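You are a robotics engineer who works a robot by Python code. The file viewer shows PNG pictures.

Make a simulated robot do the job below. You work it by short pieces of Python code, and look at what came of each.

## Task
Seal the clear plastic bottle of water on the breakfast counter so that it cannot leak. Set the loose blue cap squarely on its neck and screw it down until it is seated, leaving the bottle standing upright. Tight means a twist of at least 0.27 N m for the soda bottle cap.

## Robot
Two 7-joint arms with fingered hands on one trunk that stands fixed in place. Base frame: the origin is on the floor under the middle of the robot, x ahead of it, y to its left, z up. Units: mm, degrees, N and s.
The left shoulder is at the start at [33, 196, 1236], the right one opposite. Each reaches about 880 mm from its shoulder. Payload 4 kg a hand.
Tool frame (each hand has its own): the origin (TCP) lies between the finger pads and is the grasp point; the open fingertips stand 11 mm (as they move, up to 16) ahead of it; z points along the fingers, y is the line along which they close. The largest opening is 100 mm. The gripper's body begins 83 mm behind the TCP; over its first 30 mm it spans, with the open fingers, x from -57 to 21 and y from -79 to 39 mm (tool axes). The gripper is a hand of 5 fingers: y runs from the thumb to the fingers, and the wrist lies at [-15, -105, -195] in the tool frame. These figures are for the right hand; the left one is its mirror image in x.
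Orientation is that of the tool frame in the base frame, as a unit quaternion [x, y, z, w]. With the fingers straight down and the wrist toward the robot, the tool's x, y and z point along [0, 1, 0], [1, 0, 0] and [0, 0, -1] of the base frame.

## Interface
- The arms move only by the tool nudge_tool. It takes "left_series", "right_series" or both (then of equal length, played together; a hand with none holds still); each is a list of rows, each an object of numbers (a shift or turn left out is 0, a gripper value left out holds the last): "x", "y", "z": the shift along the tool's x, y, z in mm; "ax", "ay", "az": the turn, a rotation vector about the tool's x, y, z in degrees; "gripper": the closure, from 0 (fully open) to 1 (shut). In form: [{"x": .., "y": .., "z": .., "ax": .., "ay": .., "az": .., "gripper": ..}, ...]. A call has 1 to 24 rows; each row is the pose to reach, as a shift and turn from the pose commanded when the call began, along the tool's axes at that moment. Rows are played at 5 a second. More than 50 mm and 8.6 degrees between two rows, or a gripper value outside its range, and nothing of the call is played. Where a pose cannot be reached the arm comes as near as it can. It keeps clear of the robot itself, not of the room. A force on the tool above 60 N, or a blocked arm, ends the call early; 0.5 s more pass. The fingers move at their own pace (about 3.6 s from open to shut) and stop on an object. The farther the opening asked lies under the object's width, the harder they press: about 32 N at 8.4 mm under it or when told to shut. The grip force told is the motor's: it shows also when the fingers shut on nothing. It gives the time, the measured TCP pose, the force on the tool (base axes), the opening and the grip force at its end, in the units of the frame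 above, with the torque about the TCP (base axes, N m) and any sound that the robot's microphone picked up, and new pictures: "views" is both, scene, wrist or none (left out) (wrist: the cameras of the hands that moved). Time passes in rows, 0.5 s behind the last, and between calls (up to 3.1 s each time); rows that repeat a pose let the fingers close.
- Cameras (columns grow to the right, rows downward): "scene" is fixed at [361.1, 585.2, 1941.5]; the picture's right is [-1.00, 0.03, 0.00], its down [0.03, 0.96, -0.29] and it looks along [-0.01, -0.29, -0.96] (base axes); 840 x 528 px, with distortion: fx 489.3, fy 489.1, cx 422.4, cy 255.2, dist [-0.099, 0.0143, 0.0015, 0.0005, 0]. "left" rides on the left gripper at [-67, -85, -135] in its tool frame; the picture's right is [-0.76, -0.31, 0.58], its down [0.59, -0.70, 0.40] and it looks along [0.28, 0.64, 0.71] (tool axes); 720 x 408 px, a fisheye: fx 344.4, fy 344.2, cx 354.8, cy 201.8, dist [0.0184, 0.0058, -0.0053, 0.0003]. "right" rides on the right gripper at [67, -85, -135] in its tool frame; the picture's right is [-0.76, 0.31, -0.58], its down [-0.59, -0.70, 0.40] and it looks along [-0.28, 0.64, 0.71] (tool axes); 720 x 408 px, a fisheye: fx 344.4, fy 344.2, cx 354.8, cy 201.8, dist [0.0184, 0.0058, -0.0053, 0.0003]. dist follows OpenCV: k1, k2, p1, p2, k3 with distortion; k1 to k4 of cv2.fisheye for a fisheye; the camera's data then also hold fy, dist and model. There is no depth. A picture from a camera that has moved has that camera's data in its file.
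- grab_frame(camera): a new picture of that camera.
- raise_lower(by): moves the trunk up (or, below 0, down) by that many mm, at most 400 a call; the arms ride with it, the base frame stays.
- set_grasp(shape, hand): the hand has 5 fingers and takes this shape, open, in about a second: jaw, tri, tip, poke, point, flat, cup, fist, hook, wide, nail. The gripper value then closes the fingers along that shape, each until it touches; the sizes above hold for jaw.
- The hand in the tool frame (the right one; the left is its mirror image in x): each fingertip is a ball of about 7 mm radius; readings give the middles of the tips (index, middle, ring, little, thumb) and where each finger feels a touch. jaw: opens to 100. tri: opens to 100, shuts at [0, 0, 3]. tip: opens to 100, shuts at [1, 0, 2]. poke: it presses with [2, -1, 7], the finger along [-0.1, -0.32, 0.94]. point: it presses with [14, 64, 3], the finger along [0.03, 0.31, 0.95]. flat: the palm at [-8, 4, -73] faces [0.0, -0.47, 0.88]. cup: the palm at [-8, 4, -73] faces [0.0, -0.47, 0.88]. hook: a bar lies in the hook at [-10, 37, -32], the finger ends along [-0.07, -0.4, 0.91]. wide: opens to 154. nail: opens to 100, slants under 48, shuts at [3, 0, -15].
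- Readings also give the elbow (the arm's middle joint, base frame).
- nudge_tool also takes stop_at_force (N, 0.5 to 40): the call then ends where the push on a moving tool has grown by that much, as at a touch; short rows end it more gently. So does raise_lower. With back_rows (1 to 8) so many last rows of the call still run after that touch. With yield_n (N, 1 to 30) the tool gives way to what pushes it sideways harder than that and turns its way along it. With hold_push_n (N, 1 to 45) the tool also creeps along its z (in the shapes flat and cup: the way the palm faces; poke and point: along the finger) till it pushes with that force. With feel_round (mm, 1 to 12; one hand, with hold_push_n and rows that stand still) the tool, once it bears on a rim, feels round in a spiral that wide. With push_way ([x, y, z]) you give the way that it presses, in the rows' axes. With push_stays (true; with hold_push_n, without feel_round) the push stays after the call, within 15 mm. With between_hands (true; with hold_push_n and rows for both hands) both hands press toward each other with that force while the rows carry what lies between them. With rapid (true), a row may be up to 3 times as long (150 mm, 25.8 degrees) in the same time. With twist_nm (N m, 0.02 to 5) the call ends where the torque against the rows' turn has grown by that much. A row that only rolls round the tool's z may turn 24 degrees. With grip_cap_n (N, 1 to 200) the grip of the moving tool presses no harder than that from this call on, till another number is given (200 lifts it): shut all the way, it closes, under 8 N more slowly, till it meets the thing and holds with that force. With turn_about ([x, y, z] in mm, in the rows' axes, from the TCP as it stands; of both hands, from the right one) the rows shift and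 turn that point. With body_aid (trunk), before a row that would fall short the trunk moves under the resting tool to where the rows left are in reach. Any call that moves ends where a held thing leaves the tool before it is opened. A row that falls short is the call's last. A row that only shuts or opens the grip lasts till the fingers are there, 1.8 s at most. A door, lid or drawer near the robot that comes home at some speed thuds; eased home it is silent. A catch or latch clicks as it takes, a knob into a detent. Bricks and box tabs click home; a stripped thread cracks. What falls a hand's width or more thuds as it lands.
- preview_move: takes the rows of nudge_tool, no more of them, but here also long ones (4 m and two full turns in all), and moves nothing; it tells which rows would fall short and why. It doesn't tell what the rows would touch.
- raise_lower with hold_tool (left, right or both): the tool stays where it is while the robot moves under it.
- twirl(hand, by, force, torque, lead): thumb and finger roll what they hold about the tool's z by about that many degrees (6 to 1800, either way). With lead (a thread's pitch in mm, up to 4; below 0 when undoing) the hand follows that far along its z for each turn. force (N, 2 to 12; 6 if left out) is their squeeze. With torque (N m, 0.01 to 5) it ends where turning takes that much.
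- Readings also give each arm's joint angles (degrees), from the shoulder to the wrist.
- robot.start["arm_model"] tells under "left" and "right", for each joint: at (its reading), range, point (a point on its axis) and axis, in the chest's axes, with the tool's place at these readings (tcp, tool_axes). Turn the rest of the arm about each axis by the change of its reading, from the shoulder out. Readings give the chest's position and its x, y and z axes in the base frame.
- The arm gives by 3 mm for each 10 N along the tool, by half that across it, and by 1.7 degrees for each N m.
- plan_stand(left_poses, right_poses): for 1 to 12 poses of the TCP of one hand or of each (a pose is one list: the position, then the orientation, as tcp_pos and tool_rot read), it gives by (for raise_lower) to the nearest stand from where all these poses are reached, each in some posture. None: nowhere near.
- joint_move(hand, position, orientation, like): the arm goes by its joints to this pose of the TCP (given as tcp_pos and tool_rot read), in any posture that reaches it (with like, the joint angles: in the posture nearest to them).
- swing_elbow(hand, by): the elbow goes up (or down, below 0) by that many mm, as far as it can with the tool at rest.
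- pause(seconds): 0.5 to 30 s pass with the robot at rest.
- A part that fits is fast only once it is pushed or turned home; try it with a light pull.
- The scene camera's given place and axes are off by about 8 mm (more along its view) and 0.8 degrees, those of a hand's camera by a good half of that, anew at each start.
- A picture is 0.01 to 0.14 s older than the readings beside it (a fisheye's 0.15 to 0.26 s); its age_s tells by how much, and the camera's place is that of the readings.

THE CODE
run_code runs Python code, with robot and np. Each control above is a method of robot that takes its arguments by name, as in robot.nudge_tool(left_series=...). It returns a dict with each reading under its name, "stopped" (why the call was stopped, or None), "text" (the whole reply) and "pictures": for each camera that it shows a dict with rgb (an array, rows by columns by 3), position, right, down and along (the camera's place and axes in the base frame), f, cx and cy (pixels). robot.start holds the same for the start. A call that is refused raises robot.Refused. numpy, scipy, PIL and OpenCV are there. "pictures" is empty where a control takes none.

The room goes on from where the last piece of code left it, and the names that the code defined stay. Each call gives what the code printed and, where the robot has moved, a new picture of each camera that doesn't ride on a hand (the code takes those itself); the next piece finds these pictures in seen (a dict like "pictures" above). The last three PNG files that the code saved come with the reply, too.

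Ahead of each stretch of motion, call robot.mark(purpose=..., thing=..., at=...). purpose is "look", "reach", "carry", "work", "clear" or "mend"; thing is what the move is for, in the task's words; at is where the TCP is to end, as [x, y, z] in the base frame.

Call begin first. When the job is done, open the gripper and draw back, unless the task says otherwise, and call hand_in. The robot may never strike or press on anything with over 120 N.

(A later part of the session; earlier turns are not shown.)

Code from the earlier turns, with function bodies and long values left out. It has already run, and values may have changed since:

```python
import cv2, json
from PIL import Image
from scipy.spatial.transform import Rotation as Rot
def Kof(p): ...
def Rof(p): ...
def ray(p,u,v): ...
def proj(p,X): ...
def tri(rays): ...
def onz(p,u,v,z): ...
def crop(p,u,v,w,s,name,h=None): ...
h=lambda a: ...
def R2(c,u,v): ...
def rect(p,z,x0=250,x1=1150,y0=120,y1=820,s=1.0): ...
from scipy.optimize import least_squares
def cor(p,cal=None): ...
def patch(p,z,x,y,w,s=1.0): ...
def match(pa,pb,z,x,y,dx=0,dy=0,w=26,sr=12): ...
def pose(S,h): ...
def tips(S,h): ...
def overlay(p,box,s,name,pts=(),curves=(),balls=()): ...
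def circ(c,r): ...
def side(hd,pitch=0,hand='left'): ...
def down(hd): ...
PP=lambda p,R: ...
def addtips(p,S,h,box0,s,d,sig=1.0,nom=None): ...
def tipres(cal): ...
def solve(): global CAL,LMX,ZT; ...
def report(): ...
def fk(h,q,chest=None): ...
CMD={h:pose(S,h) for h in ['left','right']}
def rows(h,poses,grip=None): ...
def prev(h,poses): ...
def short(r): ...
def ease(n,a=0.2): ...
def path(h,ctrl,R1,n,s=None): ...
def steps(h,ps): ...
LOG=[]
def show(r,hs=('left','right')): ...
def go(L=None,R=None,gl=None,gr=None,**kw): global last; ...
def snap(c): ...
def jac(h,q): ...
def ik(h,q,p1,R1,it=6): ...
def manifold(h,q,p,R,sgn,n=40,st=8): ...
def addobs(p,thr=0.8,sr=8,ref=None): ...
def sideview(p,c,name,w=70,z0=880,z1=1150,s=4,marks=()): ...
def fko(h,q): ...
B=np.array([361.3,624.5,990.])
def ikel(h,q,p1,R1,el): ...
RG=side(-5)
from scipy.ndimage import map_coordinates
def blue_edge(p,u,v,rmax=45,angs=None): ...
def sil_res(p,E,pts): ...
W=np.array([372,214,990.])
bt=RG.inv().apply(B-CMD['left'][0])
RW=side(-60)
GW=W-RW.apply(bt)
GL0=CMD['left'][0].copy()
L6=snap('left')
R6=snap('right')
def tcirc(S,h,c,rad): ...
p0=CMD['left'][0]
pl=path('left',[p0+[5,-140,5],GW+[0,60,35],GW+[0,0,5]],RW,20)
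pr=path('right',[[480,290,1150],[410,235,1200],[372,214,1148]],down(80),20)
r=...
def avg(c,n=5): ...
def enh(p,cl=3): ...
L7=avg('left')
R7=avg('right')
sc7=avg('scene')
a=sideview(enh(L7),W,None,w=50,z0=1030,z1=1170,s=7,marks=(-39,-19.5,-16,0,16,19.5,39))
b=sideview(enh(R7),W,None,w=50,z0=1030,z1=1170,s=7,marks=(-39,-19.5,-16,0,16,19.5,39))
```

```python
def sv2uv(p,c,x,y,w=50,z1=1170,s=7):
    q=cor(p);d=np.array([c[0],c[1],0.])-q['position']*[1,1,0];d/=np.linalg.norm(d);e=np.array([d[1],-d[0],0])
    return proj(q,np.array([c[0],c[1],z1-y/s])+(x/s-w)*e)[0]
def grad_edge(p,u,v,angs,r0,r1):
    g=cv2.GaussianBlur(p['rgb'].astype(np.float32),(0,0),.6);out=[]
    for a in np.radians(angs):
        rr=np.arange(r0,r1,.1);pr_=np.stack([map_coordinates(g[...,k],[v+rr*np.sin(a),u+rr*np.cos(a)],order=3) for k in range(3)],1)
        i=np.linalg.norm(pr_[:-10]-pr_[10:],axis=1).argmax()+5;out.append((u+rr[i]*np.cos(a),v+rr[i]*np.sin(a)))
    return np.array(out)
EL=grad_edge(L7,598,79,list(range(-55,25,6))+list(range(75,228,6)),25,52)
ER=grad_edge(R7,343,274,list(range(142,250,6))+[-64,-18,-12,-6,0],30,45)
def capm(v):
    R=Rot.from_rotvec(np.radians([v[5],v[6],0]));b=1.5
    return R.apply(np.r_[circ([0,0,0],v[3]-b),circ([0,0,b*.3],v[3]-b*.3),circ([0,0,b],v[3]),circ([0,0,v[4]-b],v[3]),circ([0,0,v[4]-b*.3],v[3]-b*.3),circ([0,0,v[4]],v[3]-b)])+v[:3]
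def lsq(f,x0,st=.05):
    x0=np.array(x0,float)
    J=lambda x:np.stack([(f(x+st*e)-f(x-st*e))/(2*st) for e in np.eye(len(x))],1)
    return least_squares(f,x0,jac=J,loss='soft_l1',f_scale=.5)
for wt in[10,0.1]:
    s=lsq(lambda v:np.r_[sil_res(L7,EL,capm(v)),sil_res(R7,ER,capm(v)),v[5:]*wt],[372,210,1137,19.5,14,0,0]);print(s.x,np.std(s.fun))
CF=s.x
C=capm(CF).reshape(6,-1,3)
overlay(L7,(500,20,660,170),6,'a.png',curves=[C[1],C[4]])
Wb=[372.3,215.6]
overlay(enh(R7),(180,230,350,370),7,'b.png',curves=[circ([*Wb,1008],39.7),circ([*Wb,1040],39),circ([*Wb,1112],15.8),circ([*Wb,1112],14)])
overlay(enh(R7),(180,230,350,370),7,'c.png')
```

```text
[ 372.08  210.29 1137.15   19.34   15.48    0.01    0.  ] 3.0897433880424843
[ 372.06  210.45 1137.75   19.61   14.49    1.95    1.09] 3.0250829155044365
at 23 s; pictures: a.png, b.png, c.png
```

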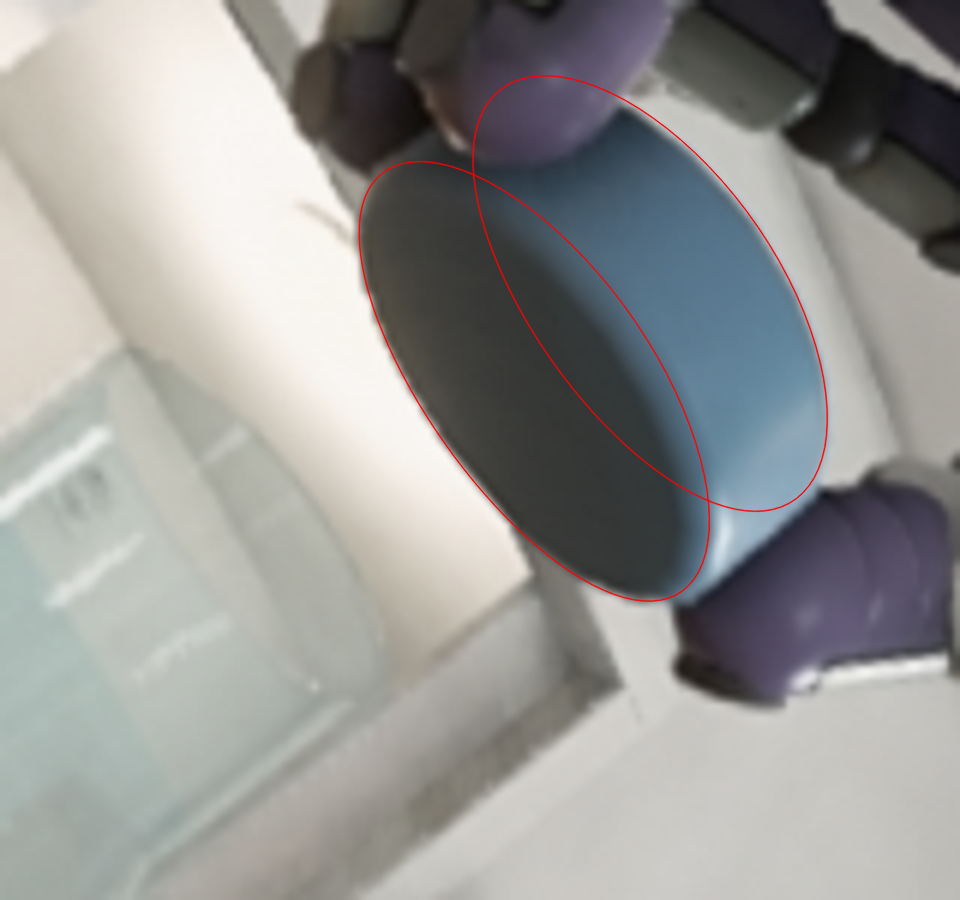

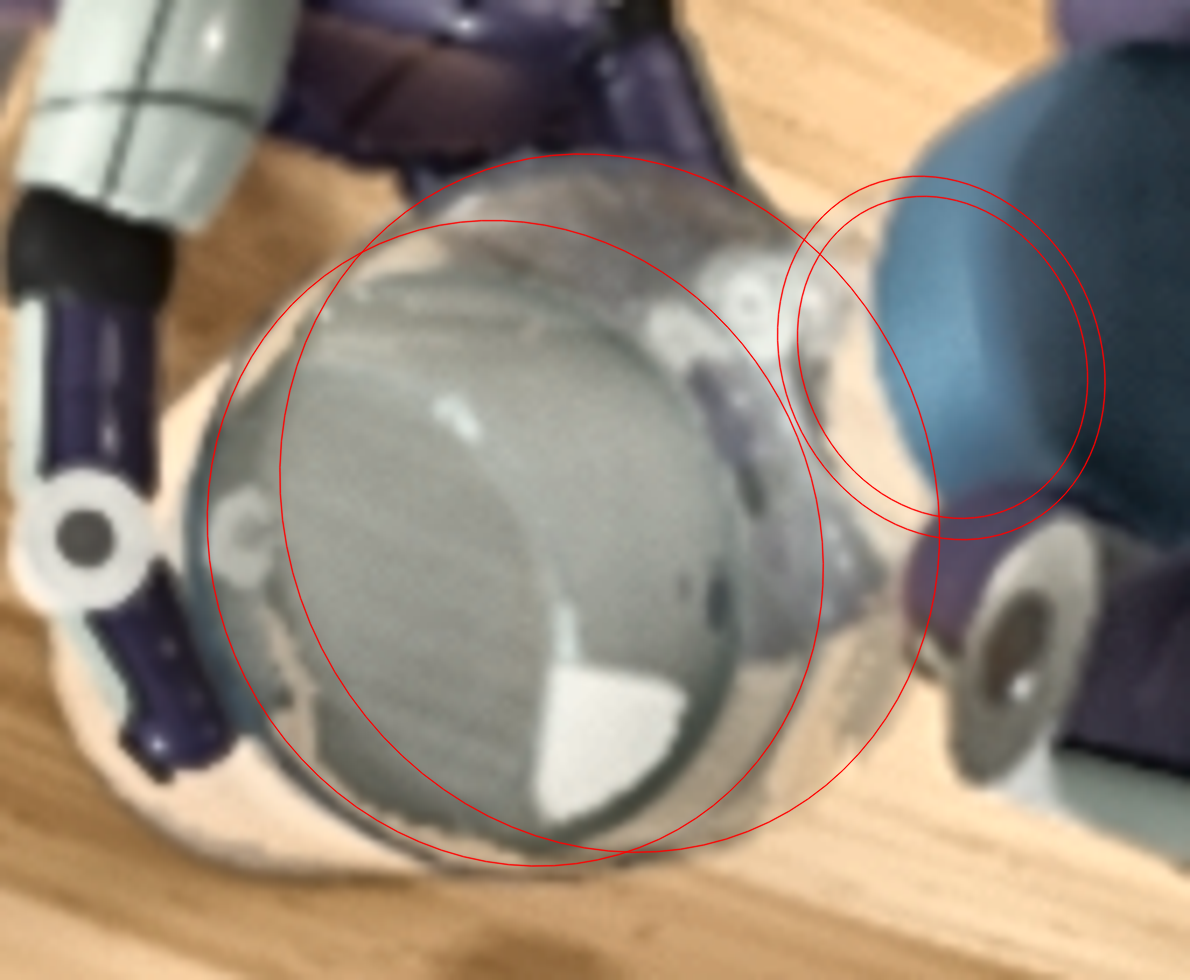

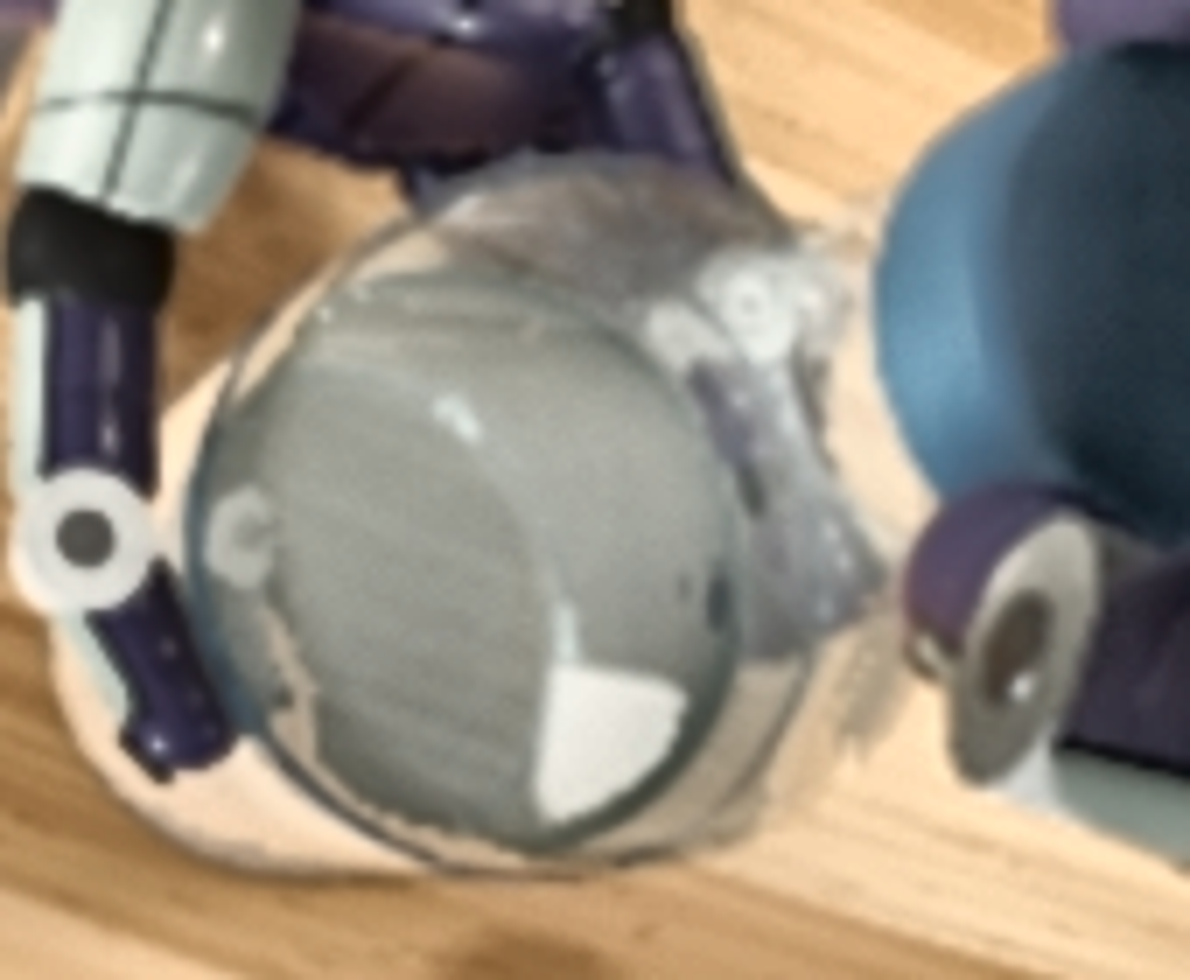

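```python
robot.mark(purpose='carry',thing='blue cap onto the bottle neck',at=[372.3,217.5,1116])
pL,RL_=CMD['left']
pl=path('left',[pL+[0,0,-1.6]],RL_,5)
pr=path('right',[[372.3,218.7,1140],[372.3,218.7,1127.5]],down(80),5)
r=go(pl,pr);S8=r
L8=avg('left');R8=avg('right')
a=sideview(enh(L8),W,None,w=50,z0=980,z1=1150,s=6,marks=(-39,-19.5,-16,0,16,19.5,39))
b=sideview(enh(R8),W,None,w=50,z0=980,z1=1150,s=6,marks=(-39,-19.5,-16,0,16,19.5,39))
Image.fromarray(np.hstack([a,b])).save('a.png')
overlay(enh(R8),(190,220,390,380),6,'b.png',curves=[circ([*Wb,1008],39.7),circ([*Wb,1040],39),circ([*Wb,1091],15.8)])
overlay(L8,(480,30,640,180),6,'c.png')
```

```text
t 24.9 stopped None
  left_tcp_pos [378.7, 208.8, 990.1]
  left_tool_rot [0.352, 0.613, -0.352, 0.614]
  left_contact_force [-0.7, -0.2, -0.7]
  left_wrist_torque [0.01, -0.08, -0.01]
  left_grip_width 67.9
  left_gripper_force 16.5
  left_shape jaw
  left_fingertips [[-6.1, 43.8, 4.0], [11.5, 38.8, 3.7], [28.2, 41.5, 1.0], [42.6, 52.7, -19.5], [0.2, -44.7, 2.7]]
  left_touch [[-7.6, 34.9, -16.0], [10.9, 35.6, -3.8], [27.7, 35.8, -5.6], None, [0.1, -39.1, 1.4]]
  left_joint angles [-33.4, 17.0, 17.5, 132.0, 95.2, -25.2, 20.8]
  left_elbow [-132.2, 306.6, 956.1]
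  right_tcp_pos [372.3, 216.6, 1129.1]
  right_tool_rot [0.088, 0.996, 0.002, 0.001]
  right_contact_force [-0.2, -0.2, -0.2]
  right_wrist_torque [-0.01, 0.01, -0.02]
  right_grip_width 29.4
  right_gripper_force 15.8
  right_shape tri
  right_fingertips [[10.3, 19.3, 3.6], [-8.6, 20.3, 4.3], [-22.6, -18.8, -55.2], [-32.1, -16.5, -63.1], [0.6, -26.4, 3.5]]
  right_touch [[7.3, 15.2, 4.5], [-7.0, 15.2, 4.2], None, None, [0.4, -21.1, 3.1]]
  right_joint angles [104.0, 6.8, -86.1, 103.6, -90.7, 57.2, -159.0]
  right_elbow [370.3, -205.9, 1306.4]
  left joints allow a turn about the tool's z of [0.0, 0.0]
  right joints allow a turn about the tool's z of [120.0, 0.0]
  chest position [21.9, 0.0, 1237.1]
right of view is [-0.41 -0.91  0.  ]
right of view is [ 0.66 -0.75  0.  ]
at 25 s; pictures: scene, a.png, b.png, c.png
```

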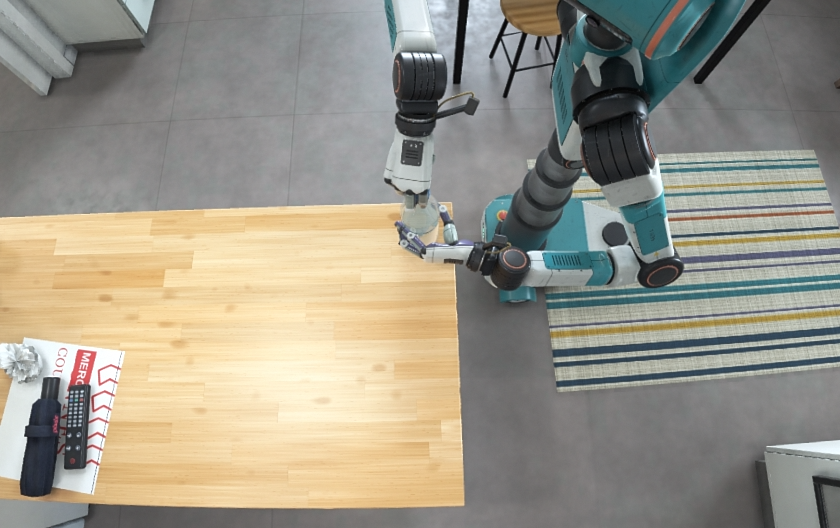

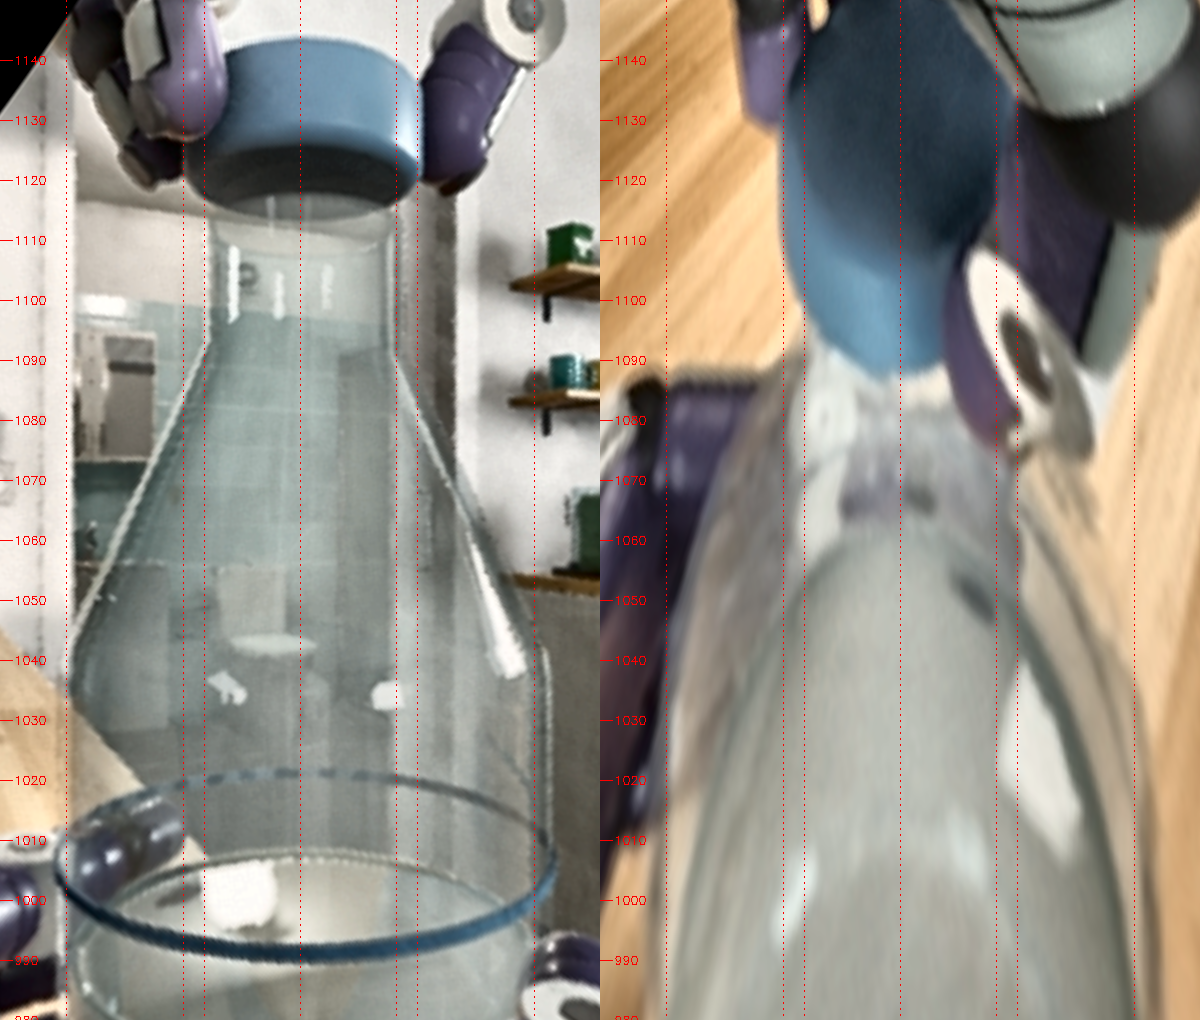

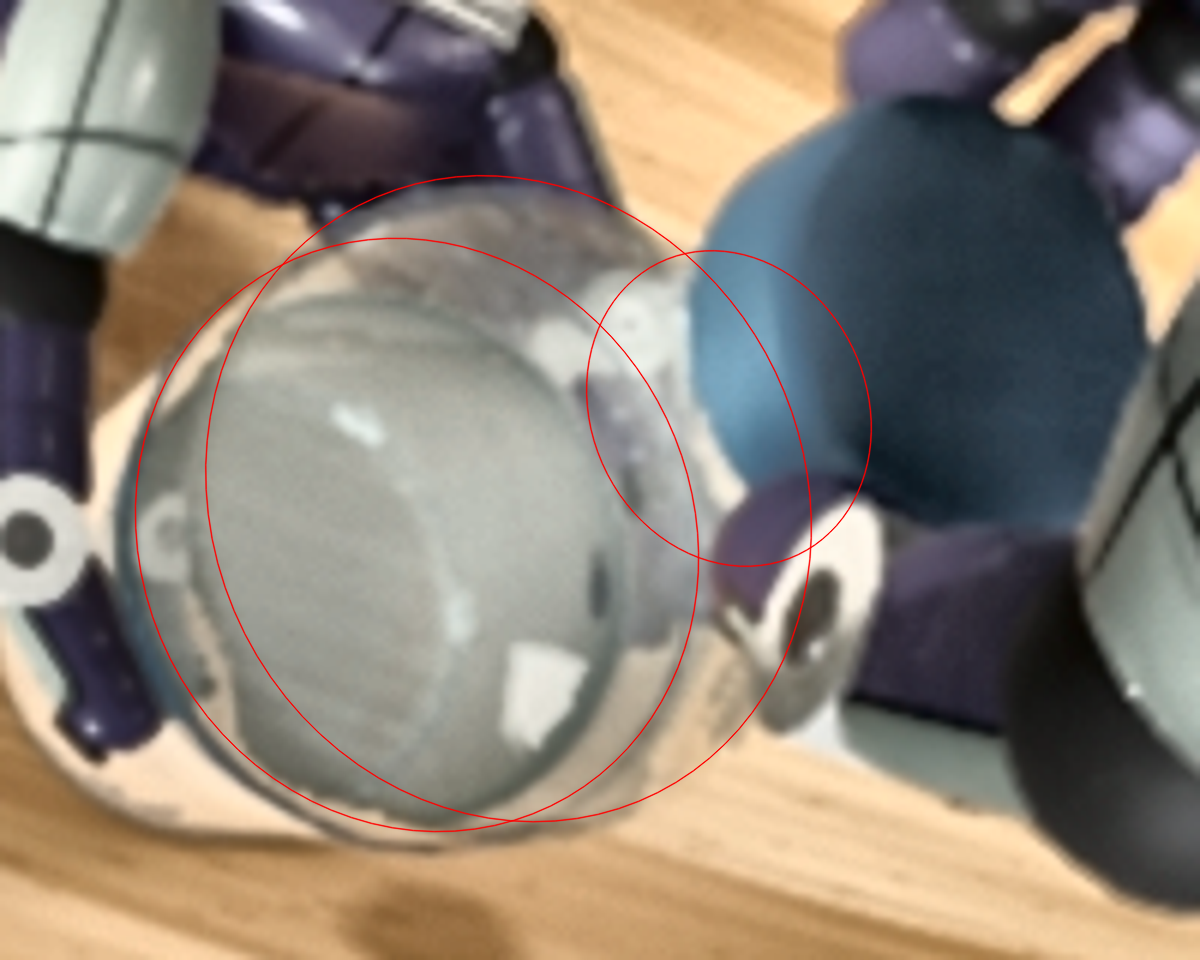

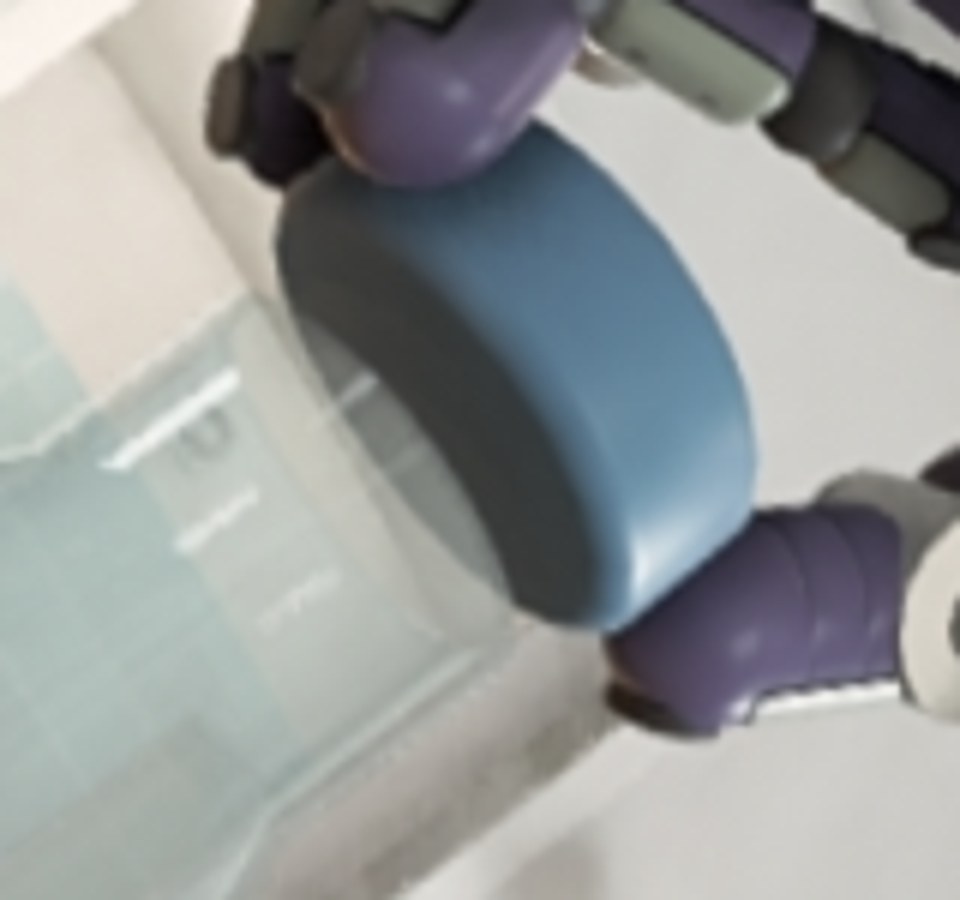

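```python
pr=[(np.array([373.4,218.6,z]),down(80)) for z in np.arange(1125.5,1107,-1.5)]
r=go(R=pr,stop_at_force=5);S9=r
def look(z0=1060,z1=1150,s=7):
    global Ln,Rn
    Ln=avg('left',3);Rn=avg('right',3)
    a=sideview(enh(Ln,2),W,None,w=45,z0=z0,z1=z1,s=s,marks=(-19.5,-16,0,16,19.5))
    b=sideview(enh(Rn,2),W,None,w=45,z0=z0,z1=z1,s=s,marks=(-19.5,-16,0,16,19.5))
    Image.fromarray(np.hstack([a,b])).save('a.png')
look();L9,R9=Ln,Rn
```

```text
t 26.3 stopped stopped in row 5 (right hand): the force on the tool changed by as much as was asked; the commanded pose now lies on the row's line, as far along as the tool got
  left_tcp_pos [380.3, 208.1, 989.0]
  left_tool_rot [0.351, 0.613, -0.353, 0.614]
  left_contact_force [1.4, -0.3, -2.1]
  left_wrist_torque [-0.04, -0.03, -0.02]
  left_grip_width 68.0
  left_gripper_force 16.3
  left_shape jaw
  left_fingertips [[-6.1, 43.8, 4.0], [11.5, 38.8, 3.7], [28.2, 41.5, 1.0], [42.6, 52.7, -19.5], [0.2, -44.7, 2.7]]
  left_touch [[-6.6, 33.9, -15.9], [11.2, 36.3, -3.7], [28.3, 36.9, -6.6], None, [-0.6, -38.7, 2.0]]
  left_joint angles [-33.3, 17.1, 17.5, 132.0, 95.1, -25.2, 21.0]
  left_elbow [-129.4, 307.1, 953.8]
  right_tcp_pos [373.0, 216.0, 1127.5]
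  right_tool_rot [0.088, 0.996, 0.002, 0.001]
  right_contact_force [-1.7, 0.2, 1.2]
  right_wrist_torque [-0.04, 0.02, -0.02]
  right_grip_width 28.2
  right_gripper_force 16.2
  right_shape tri
  right_fingertips [[9.1, 18.2, 3.9], [-8.6, 20.3, 4.3], [-22.6, -18.8, -55.2], [-32.1, -16.5, -63.1], [0.6, -26.4, 3.5]]
  right_touch [[6.5, 14.7, 5.3], [-7.4, 16.2, 3.9], None, None, [0.0, -21.1, 3.2]]
  right_joint angles [103.7, 6.9, -86.3, 103.7, -90.9, 57.0, -159.1]
  right_elbow [369.8, -208.5, 1303.4]
  right joints allow a turn about the tool's z of [130.0, 0.0]
  chest position [21.9, -0.2, 1237.0]
  stopped in row 5 (right hand) the force on the tool changed by as much as was asked; the commanded pose now lies on the row's line, as far along as the tool got
right of view is [-0.41 -0.91  0.  ]
right of view is [ 0.65 -0.76  0.  ]
at 26 s; pictures: scene, a.png
```

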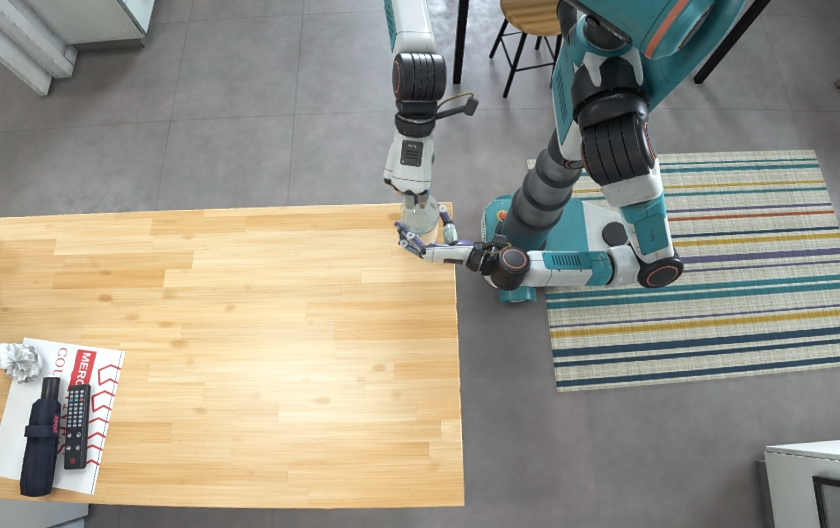

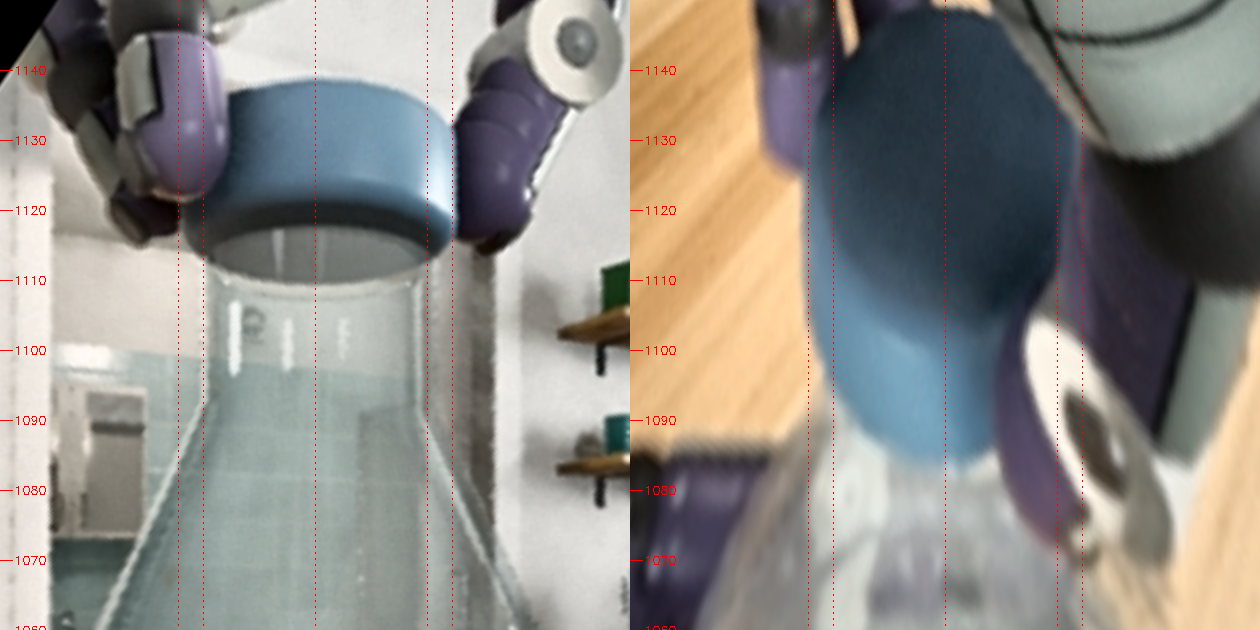

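```python
def heading(r):
    y=Rot.from_quat(r['right_tool_rot']).apply([0,1,0]);return np.degrees(np.arctan2(y[1],y[0]))
CC=[-0.6,-2.2,0]
robot.mark(purpose='work',thing='screw the blue cap down',at=[373,215,1122])
angs=[4,10,18,26,34,42,50,58,66,74,82,90,98,106,114,120]
r=robot.nudge_tool(right_series=[{'az':float(a)} for a in angs],turn_about=CC,hold_push_n=5,twist_nm=0.3)
LOG.append(r);show(r);S10=r;print('heading',heading(r))
look();L10,R10=Ln,Rn
```

```text
t 29.9 stopped None
  left_tcp_pos [380.0, 208.1, 989.1]
  left_tool_rot [0.352, 0.613, -0.353, 0.613]
  left_contact_force [-1.0, 0.2, -3.0]
  left_wrist_torque [-0.04, -0.05, -0.02]
  left_grip_width 68.0
  left_gripper_force 16.1
  left_shape jaw
  left_fingertips [[-6.1, 43.8, 4.0], [11.5, 38.8, 3.7], [28.2, 41.5, 1.0], [42.6, 52.7, -19.5], [1.9, -44.3, 3.2]]
  left_touch [[-7.7, 34.7, -16.6], [10.7, 36.2, -4.9], [28.5, 37.2, -5.6], None, [1.1, -39.5, 2.2]]
  left_joint angles [-33.3, 17.1, 17.5, 131.9, 95.2, -25.2, 20.8]
  left_elbow [-129.4, 307.1, 953.8]
  right_tcp_pos [375.5, 213.4, 1123.8]
  right_tool_rot [0.906, 0.423, 0.006, -0.002]
  right_contact_force [-0.9, 0.5, 6.8]
  right_wrist_torque [0.03, -0.01, 0.06]
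  right_grip_width 28.8
  right_gripper_force 15.5
  right_shape tri
  right_fingertips [[9.1, 18.2, 3.9], [-8.1, 19.5, 3.0], [-22.6, -18.8, -55.2], [-32.1, -16.5, -63.1], [0.8, -27.2, 2.6]]
  right_touch [[5.3, 15.1, 3.6], [-8.2, 16.5, 3.7], None, None, [-1.0, -22.4, 2.8]]
  right_joint angles [116.7, -21.1, -93.6, 84.2, -89.8, 109.6, -39.5]
  right_elbow [315.6, -46.2, 1359.4]
  right joints allow a turn about the tool's z of [10.0, -120.0]
  chest position [20.6, -0.6, 1236.1]
heading -39.945965261980405
right of view is [-0.41 -0.91  0.  ]
right of view is [-0.98 -0.21  0.  ]
at 30 s; pictures: scene, a.png
```

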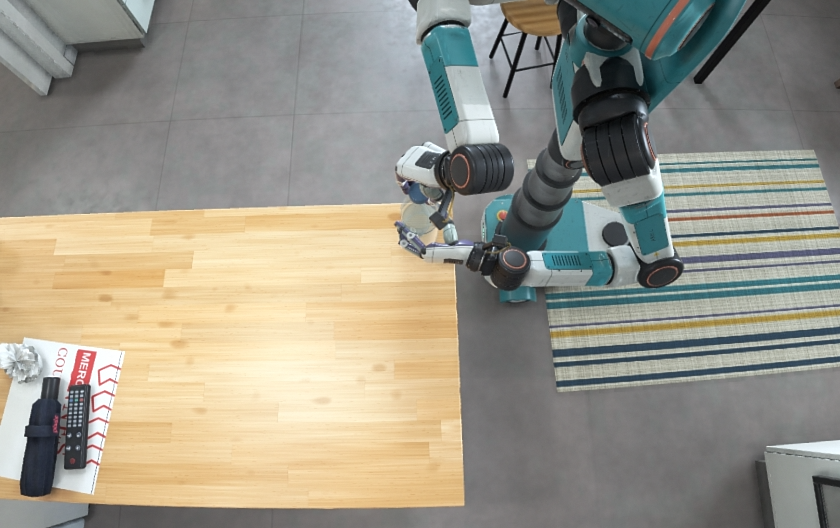

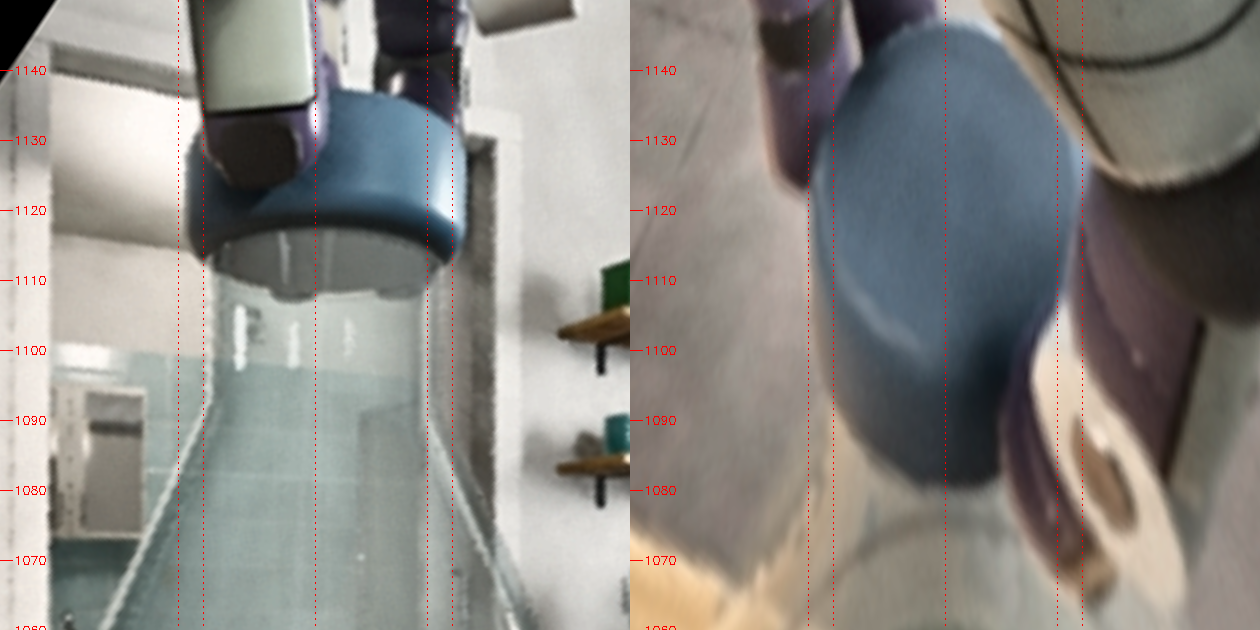

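```python
def regrip(back=120,up=1.5,cap=22):
    s=ease(15,0.08)*back
    rw=[{'gripper':0.48}]+[{'az':-float(a),'z':-up*min(1,(k+1)/3)} for k,a in enumerate(s)]
    rw.append(dict(rw[-1],gripper=1.0))
    r=robot.nudge_tool(right_series=rw,turn_about=CC,grip_cap_n=cap);LOG.append(r);show(r);print('heading',heading(r));return r
print(np.diff(ease(15,0.08)*120).max())
S11=regrip()
look()
```

```text
8.551068883610455
t 36.2 stopped None
  left_tcp_pos [380.4, 207.9, 989.1]
  left_tool_rot [0.352, 0.613, -0.353, 0.613]
  left_contact_force [-0.3, -2.1, -2.5]
  left_wrist_torque [0.05, -0.02, -0.02]
  left_grip_width 66.2
  left_gripper_force 15.9
  left_shape jaw
  left_fingertips [[-6.1, 43.8, 4.0], [11.3, 39.9, 4.4], [28.2, 42.3, 1.0], [42.5, 49.0, -18.6], [-0.4, -41.7, 2.8]]
  left_touch [[-6.6, 36.9, -13.4], [11.2, 37.8, -5.0], [27.9, 38.4, -6.6], None, [-0.4, -37.7, 2.4]]
  left_joint angles [-33.3, 17.1, 17.4, 132.0, 95.0, -25.1, 21.0]
  left_elbow [-129.4, 307.1, 953.8]
  right_tcp_pos [372.5, 216.6, 1124.0]
  right_tool_rot [0.089, 0.996, 0.0, 0.002]
  right_contact_force [-0.5, -0.5, -0.5]
  right_wrist_torque [0.03, -0.03, 0.02]
  right_grip_width 31.6
  right_gripper_force 15.8
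  right_shape tri
  right_fingertips [[9.0, 20.6, 4.0], [-9.4, 22.4, 3.6], [-22.2, -17.6, -46.2], [-31.1, -16.6, -54.6], [0.3, -26.0, 2.4]]
  right_touch [[8.4, 15.7, 4.2], [-8.3, 17.0, 4.4], None, None, [0.5, -20.1, 3.3]]
  right_joint angles [103.8, 6.8, -86.7, 103.7, -91.1, 56.8, -158.8]
  right_elbow [370.0, -206.1, 1306.3]
  right joints allow a turn about the tool's z of [120.0, 0.0]
  chest position [23.0, 0.9, 1236.2]
heading 79.78755719529613
right of view is [-0.42 -0.91  0.  ]
right of view is [ 0.66 -0.75  0.  ]
at 36 s; pictures: scene, a.png
```

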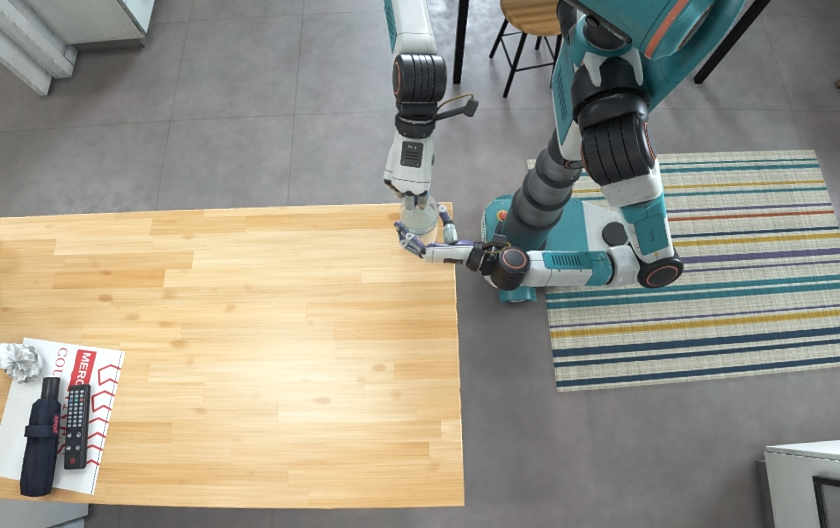

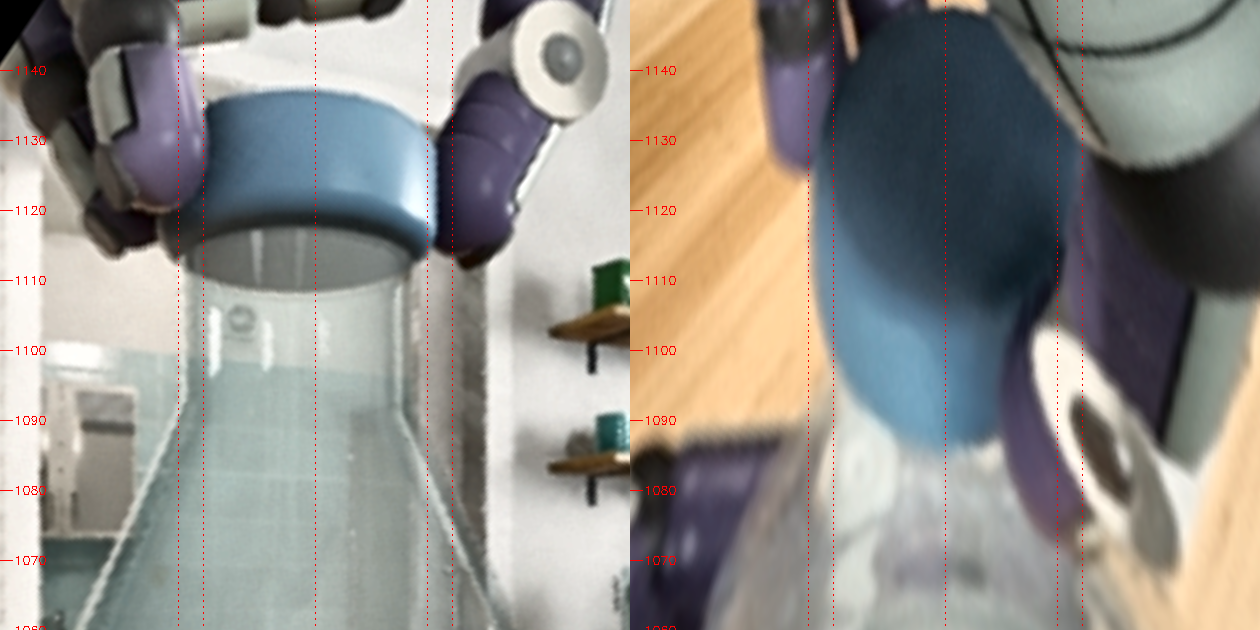

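```python
def stroke(tw=0.3,angs=angs,push=5):
    r=robot.nudge_tool(right_series=[{'az':float(a)} for a in angs],turn_about=CC,hold_push_n=push,twist_nm=tw)
    LOG.append(r);show(r);print('heading',heading(r));return r
S12=stroke()
look()
```

```text
t 40.0 stopped None
  left_tcp_pos [380.0, 207.9, 989.1]
  left_tool_rot [0.353, 0.613, -0.352, 0.613]
  left_contact_force [-1.3, -3.5, -1.3]
  left_wrist_torque [0.05, -0.1, 0.0]
  left_grip_width 66.2
  left_gripper_force 15.8
  left_shape jaw
  left_fingertips [[-6.1, 43.8, 4.0], [11.3, 39.9, 4.4], [28.2, 42.3, 1.0], [42.8, 52.2, -19.9], [0.7, -42.9, 3.4]]
  left_touch [[-6.6, 36.3, -11.0], [10.5, 36.7, -3.6], [28.2, 37.4, -6.5], None, [-0.3, -37.7, 2.2]]
  left_joint angles [-33.3, 17.0, 17.5, 132.0, 95.3, -25.3, 20.6]
  left_elbow [-131.1, 306.0, 954.1]
  right_tcp_pos [375.7, 215.5, 1122.8]
  right_tool_rot [0.908, 0.419, 0.003, 0.0]
  right_contact_force [1.0, 3.1, 3.6]
  right_wrist_torque [0.01, 0.0, 0.06]
  right_grip_width 29.6
  right_gripper_force 21.9
  right_shape tri
  right_fingertips [[8.6, 18.7, 4.4], [-9.1, 20.6, 4.1], [-22.8, -18.2, -55.8], [-32.6, -17.0, -63.1], [0.0, -24.5, 1.9]]
  right_touch [[7.6, 15.8, 3.8], [-8.0, 17.3, 4.2], None, None, [-0.6, -20.8, 2.0]]
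  right_joint angles [116.5, -21.5, -93.9, 83.5, -89.5, 109.8, -39.4]
  right_elbow [311.7, -41.1, 1361.9]
  right joints allow a turn about the tool's z of [10.0, -120.0]
  chest position [22.7, 1.0, 1236.2]
heading -40.458114531329464
right of view is [-0.41 -0.91  0.  ]
right of view is [-0.98 -0.18  0.  ]
at 40 s; pictures: scene, a.png
```

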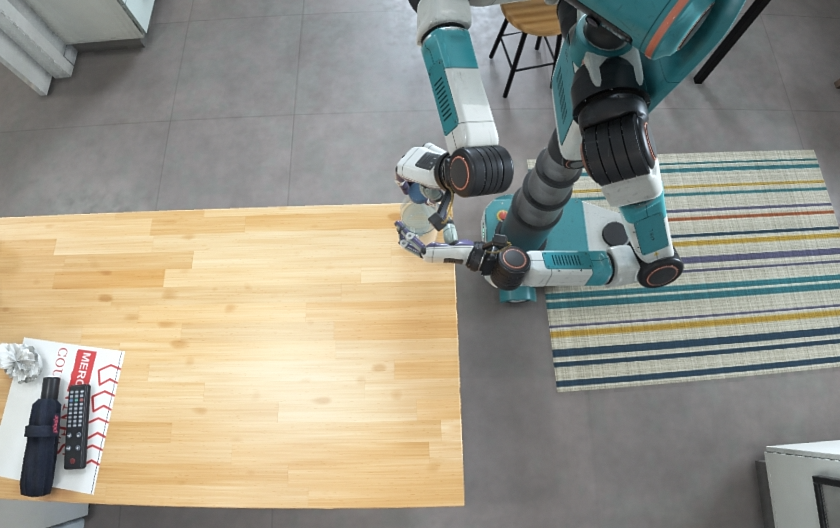

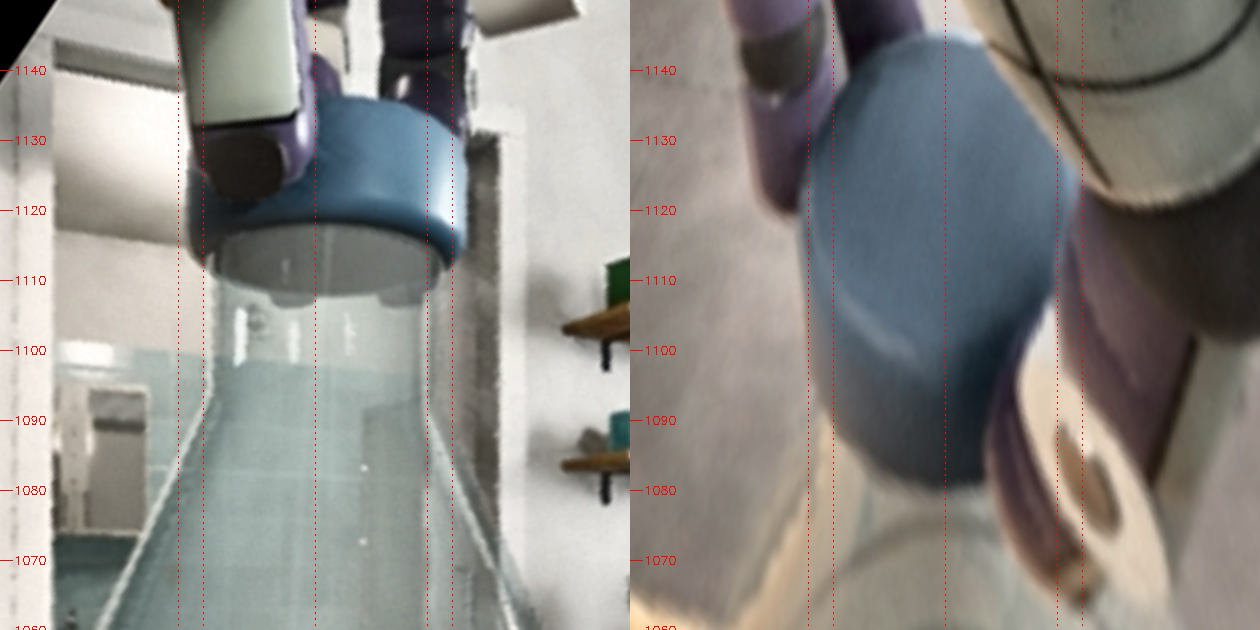

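```python
S13=regrip(up=1.0)
if not S13['stopped']:
    S14=stroke()
look()
```

```text
t 47.7 stopped None
  left_tcp_pos [380.0, 208.2, 988.9]
  left_tool_rot [0.352, 0.614, -0.352, 0.613]
  left_contact_force [-0.3, -0.3, -1.0]
  left_wrist_torque [0.02, -0.08, -0.01]
  left_grip_width 66.2
  left_gripper_force 16.3
  left_shape jaw
  left_fingertips [[-6.1, 43.8, 4.0], [11.3, 39.9, 4.4], [28.2, 42.3, 1.0], [42.8, 52.2, -19.9], [-0.3, -42.9, 3.7]]
  left_touch [[-6.6, 37.6, -12.2], [11.7, 37.0, -5.7], [28.1, 38.2, -5.9], None, [1.2, -37.9, 1.6]]
  left_joint angles [-33.3, 17.0, 17.5, 131.9, 95.3, -25.2, 20.7]
  left_elbow [-131.1, 306.0, 954.1]
  right_tcp_pos [372.2, 217.9, 1122.3]
  right_tool_rot [0.088, 0.996, 0.002, 0.002]
  right_contact_force [-0.2, 0.7, 1.4]
  right_wrist_torque [0.04, -0.01, 0.03]
  right_grip_width 27.1
  right_gripper_force 19.5
  right_shape tri
  right_fingertips [[8.6, 18.7, 4.4], [-8.6, 20.1, 4.2], [-22.5, -20.5, -53.8], [-32.2, -16.5, -61.4], [0.3, -27.6, 3.1]]
  right_touch [[6.7, 14.8, 4.9], [-8.3, 15.7, 5.2], None, None, [0.1, -21.7, 3.4]]
  right_joint angles [103.8, 6.7, -87.1, 103.9, -91.4, 56.3, -158.5]
  right_elbow [369.3, -205.0, 1303.3]
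  right joints allow a turn about the tool's z of [120.0, 0.0]
  chest position [22.8, 0.9, 1236.2]
heading 79.9021184391529
t 49.7 stopped stopped in row 6 (right hand): the torque grew by the amount asked; the commanded pose is now the measured one
  left_tcp_pos [380.3, 208.1, 992.1]
  left_tool_rot [0.358, 0.61, -0.357, 0.61]
  left_contact_force [1.0, -0.3, -4.7]
  left_wrist_torque [0.03, -0.07, -0.39]
  left_grip_width 66.4
  left_gripper_force 15.6
  left_shape jaw
  left_fingertips [[-6.1, 43.8, 4.0], [11.9, 39.9, 3.7], [28.2, 42.3, 1.0], [42.8, 52.2, -19.9], [-0.3, -42.9, 3.7]]
  left_touch [[-6.7, 36.2, -13.9], [11.5, 38.0, -5.1], [28.1, 38.1, -6.7], None, [-0.5, -38.5, 2.0]]
  left_joint angles [-32.9, 17.5, 17.7, 131.6, 96.3, -26.2, 20.0]
  left_elbow [-128.7, 308.3, 952.3]
  right_tcp_pos [372.4, 217.9, 1121.4]
  right_tool_rot [0.383, 0.924, 0.006, -0.001]
  right_contact_force [-0.1, 0.5, 1.2]
  right_wrist_torque [0.03, 0.01, 0.38]
  right_grip_width 25.3
  right_gripper_force 21.9
  right_shape tri
  right_fingertips [[9.2, 17.0, 5.0], [-10.3, 20.9, 4.7], [-22.9, -19.8, -55.9], [-31.4, -16.7, -64.0], [-4.5, -26.2, 1.9]]
  right_touch [[7.5, 13.7, 4.8], [-9.1, 17.2, 5.3], None, None, [-4.1, -21.0, 3.2]]
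  right_joint angles [110.9, 2.3, -91.2, 109.7, -108.3, 67.6, -109.3]
  right_elbow [359.0, -180.5, 1342.8]
  right joints allow a turn about the tool's z of [90.0, -40.0]
  chest position [23.1, 0.9, 1236.1]
  stopped in row 6 (right hand) the torque grew by the amount asked; the commanded pose is now the measured one
heading 44.96987092887111
right of view is [-0.42 -0.91  0.  ]
right of view is [ 0.11 -0.99  0.  ]
at 50 s; pictures: scene, a.png
```

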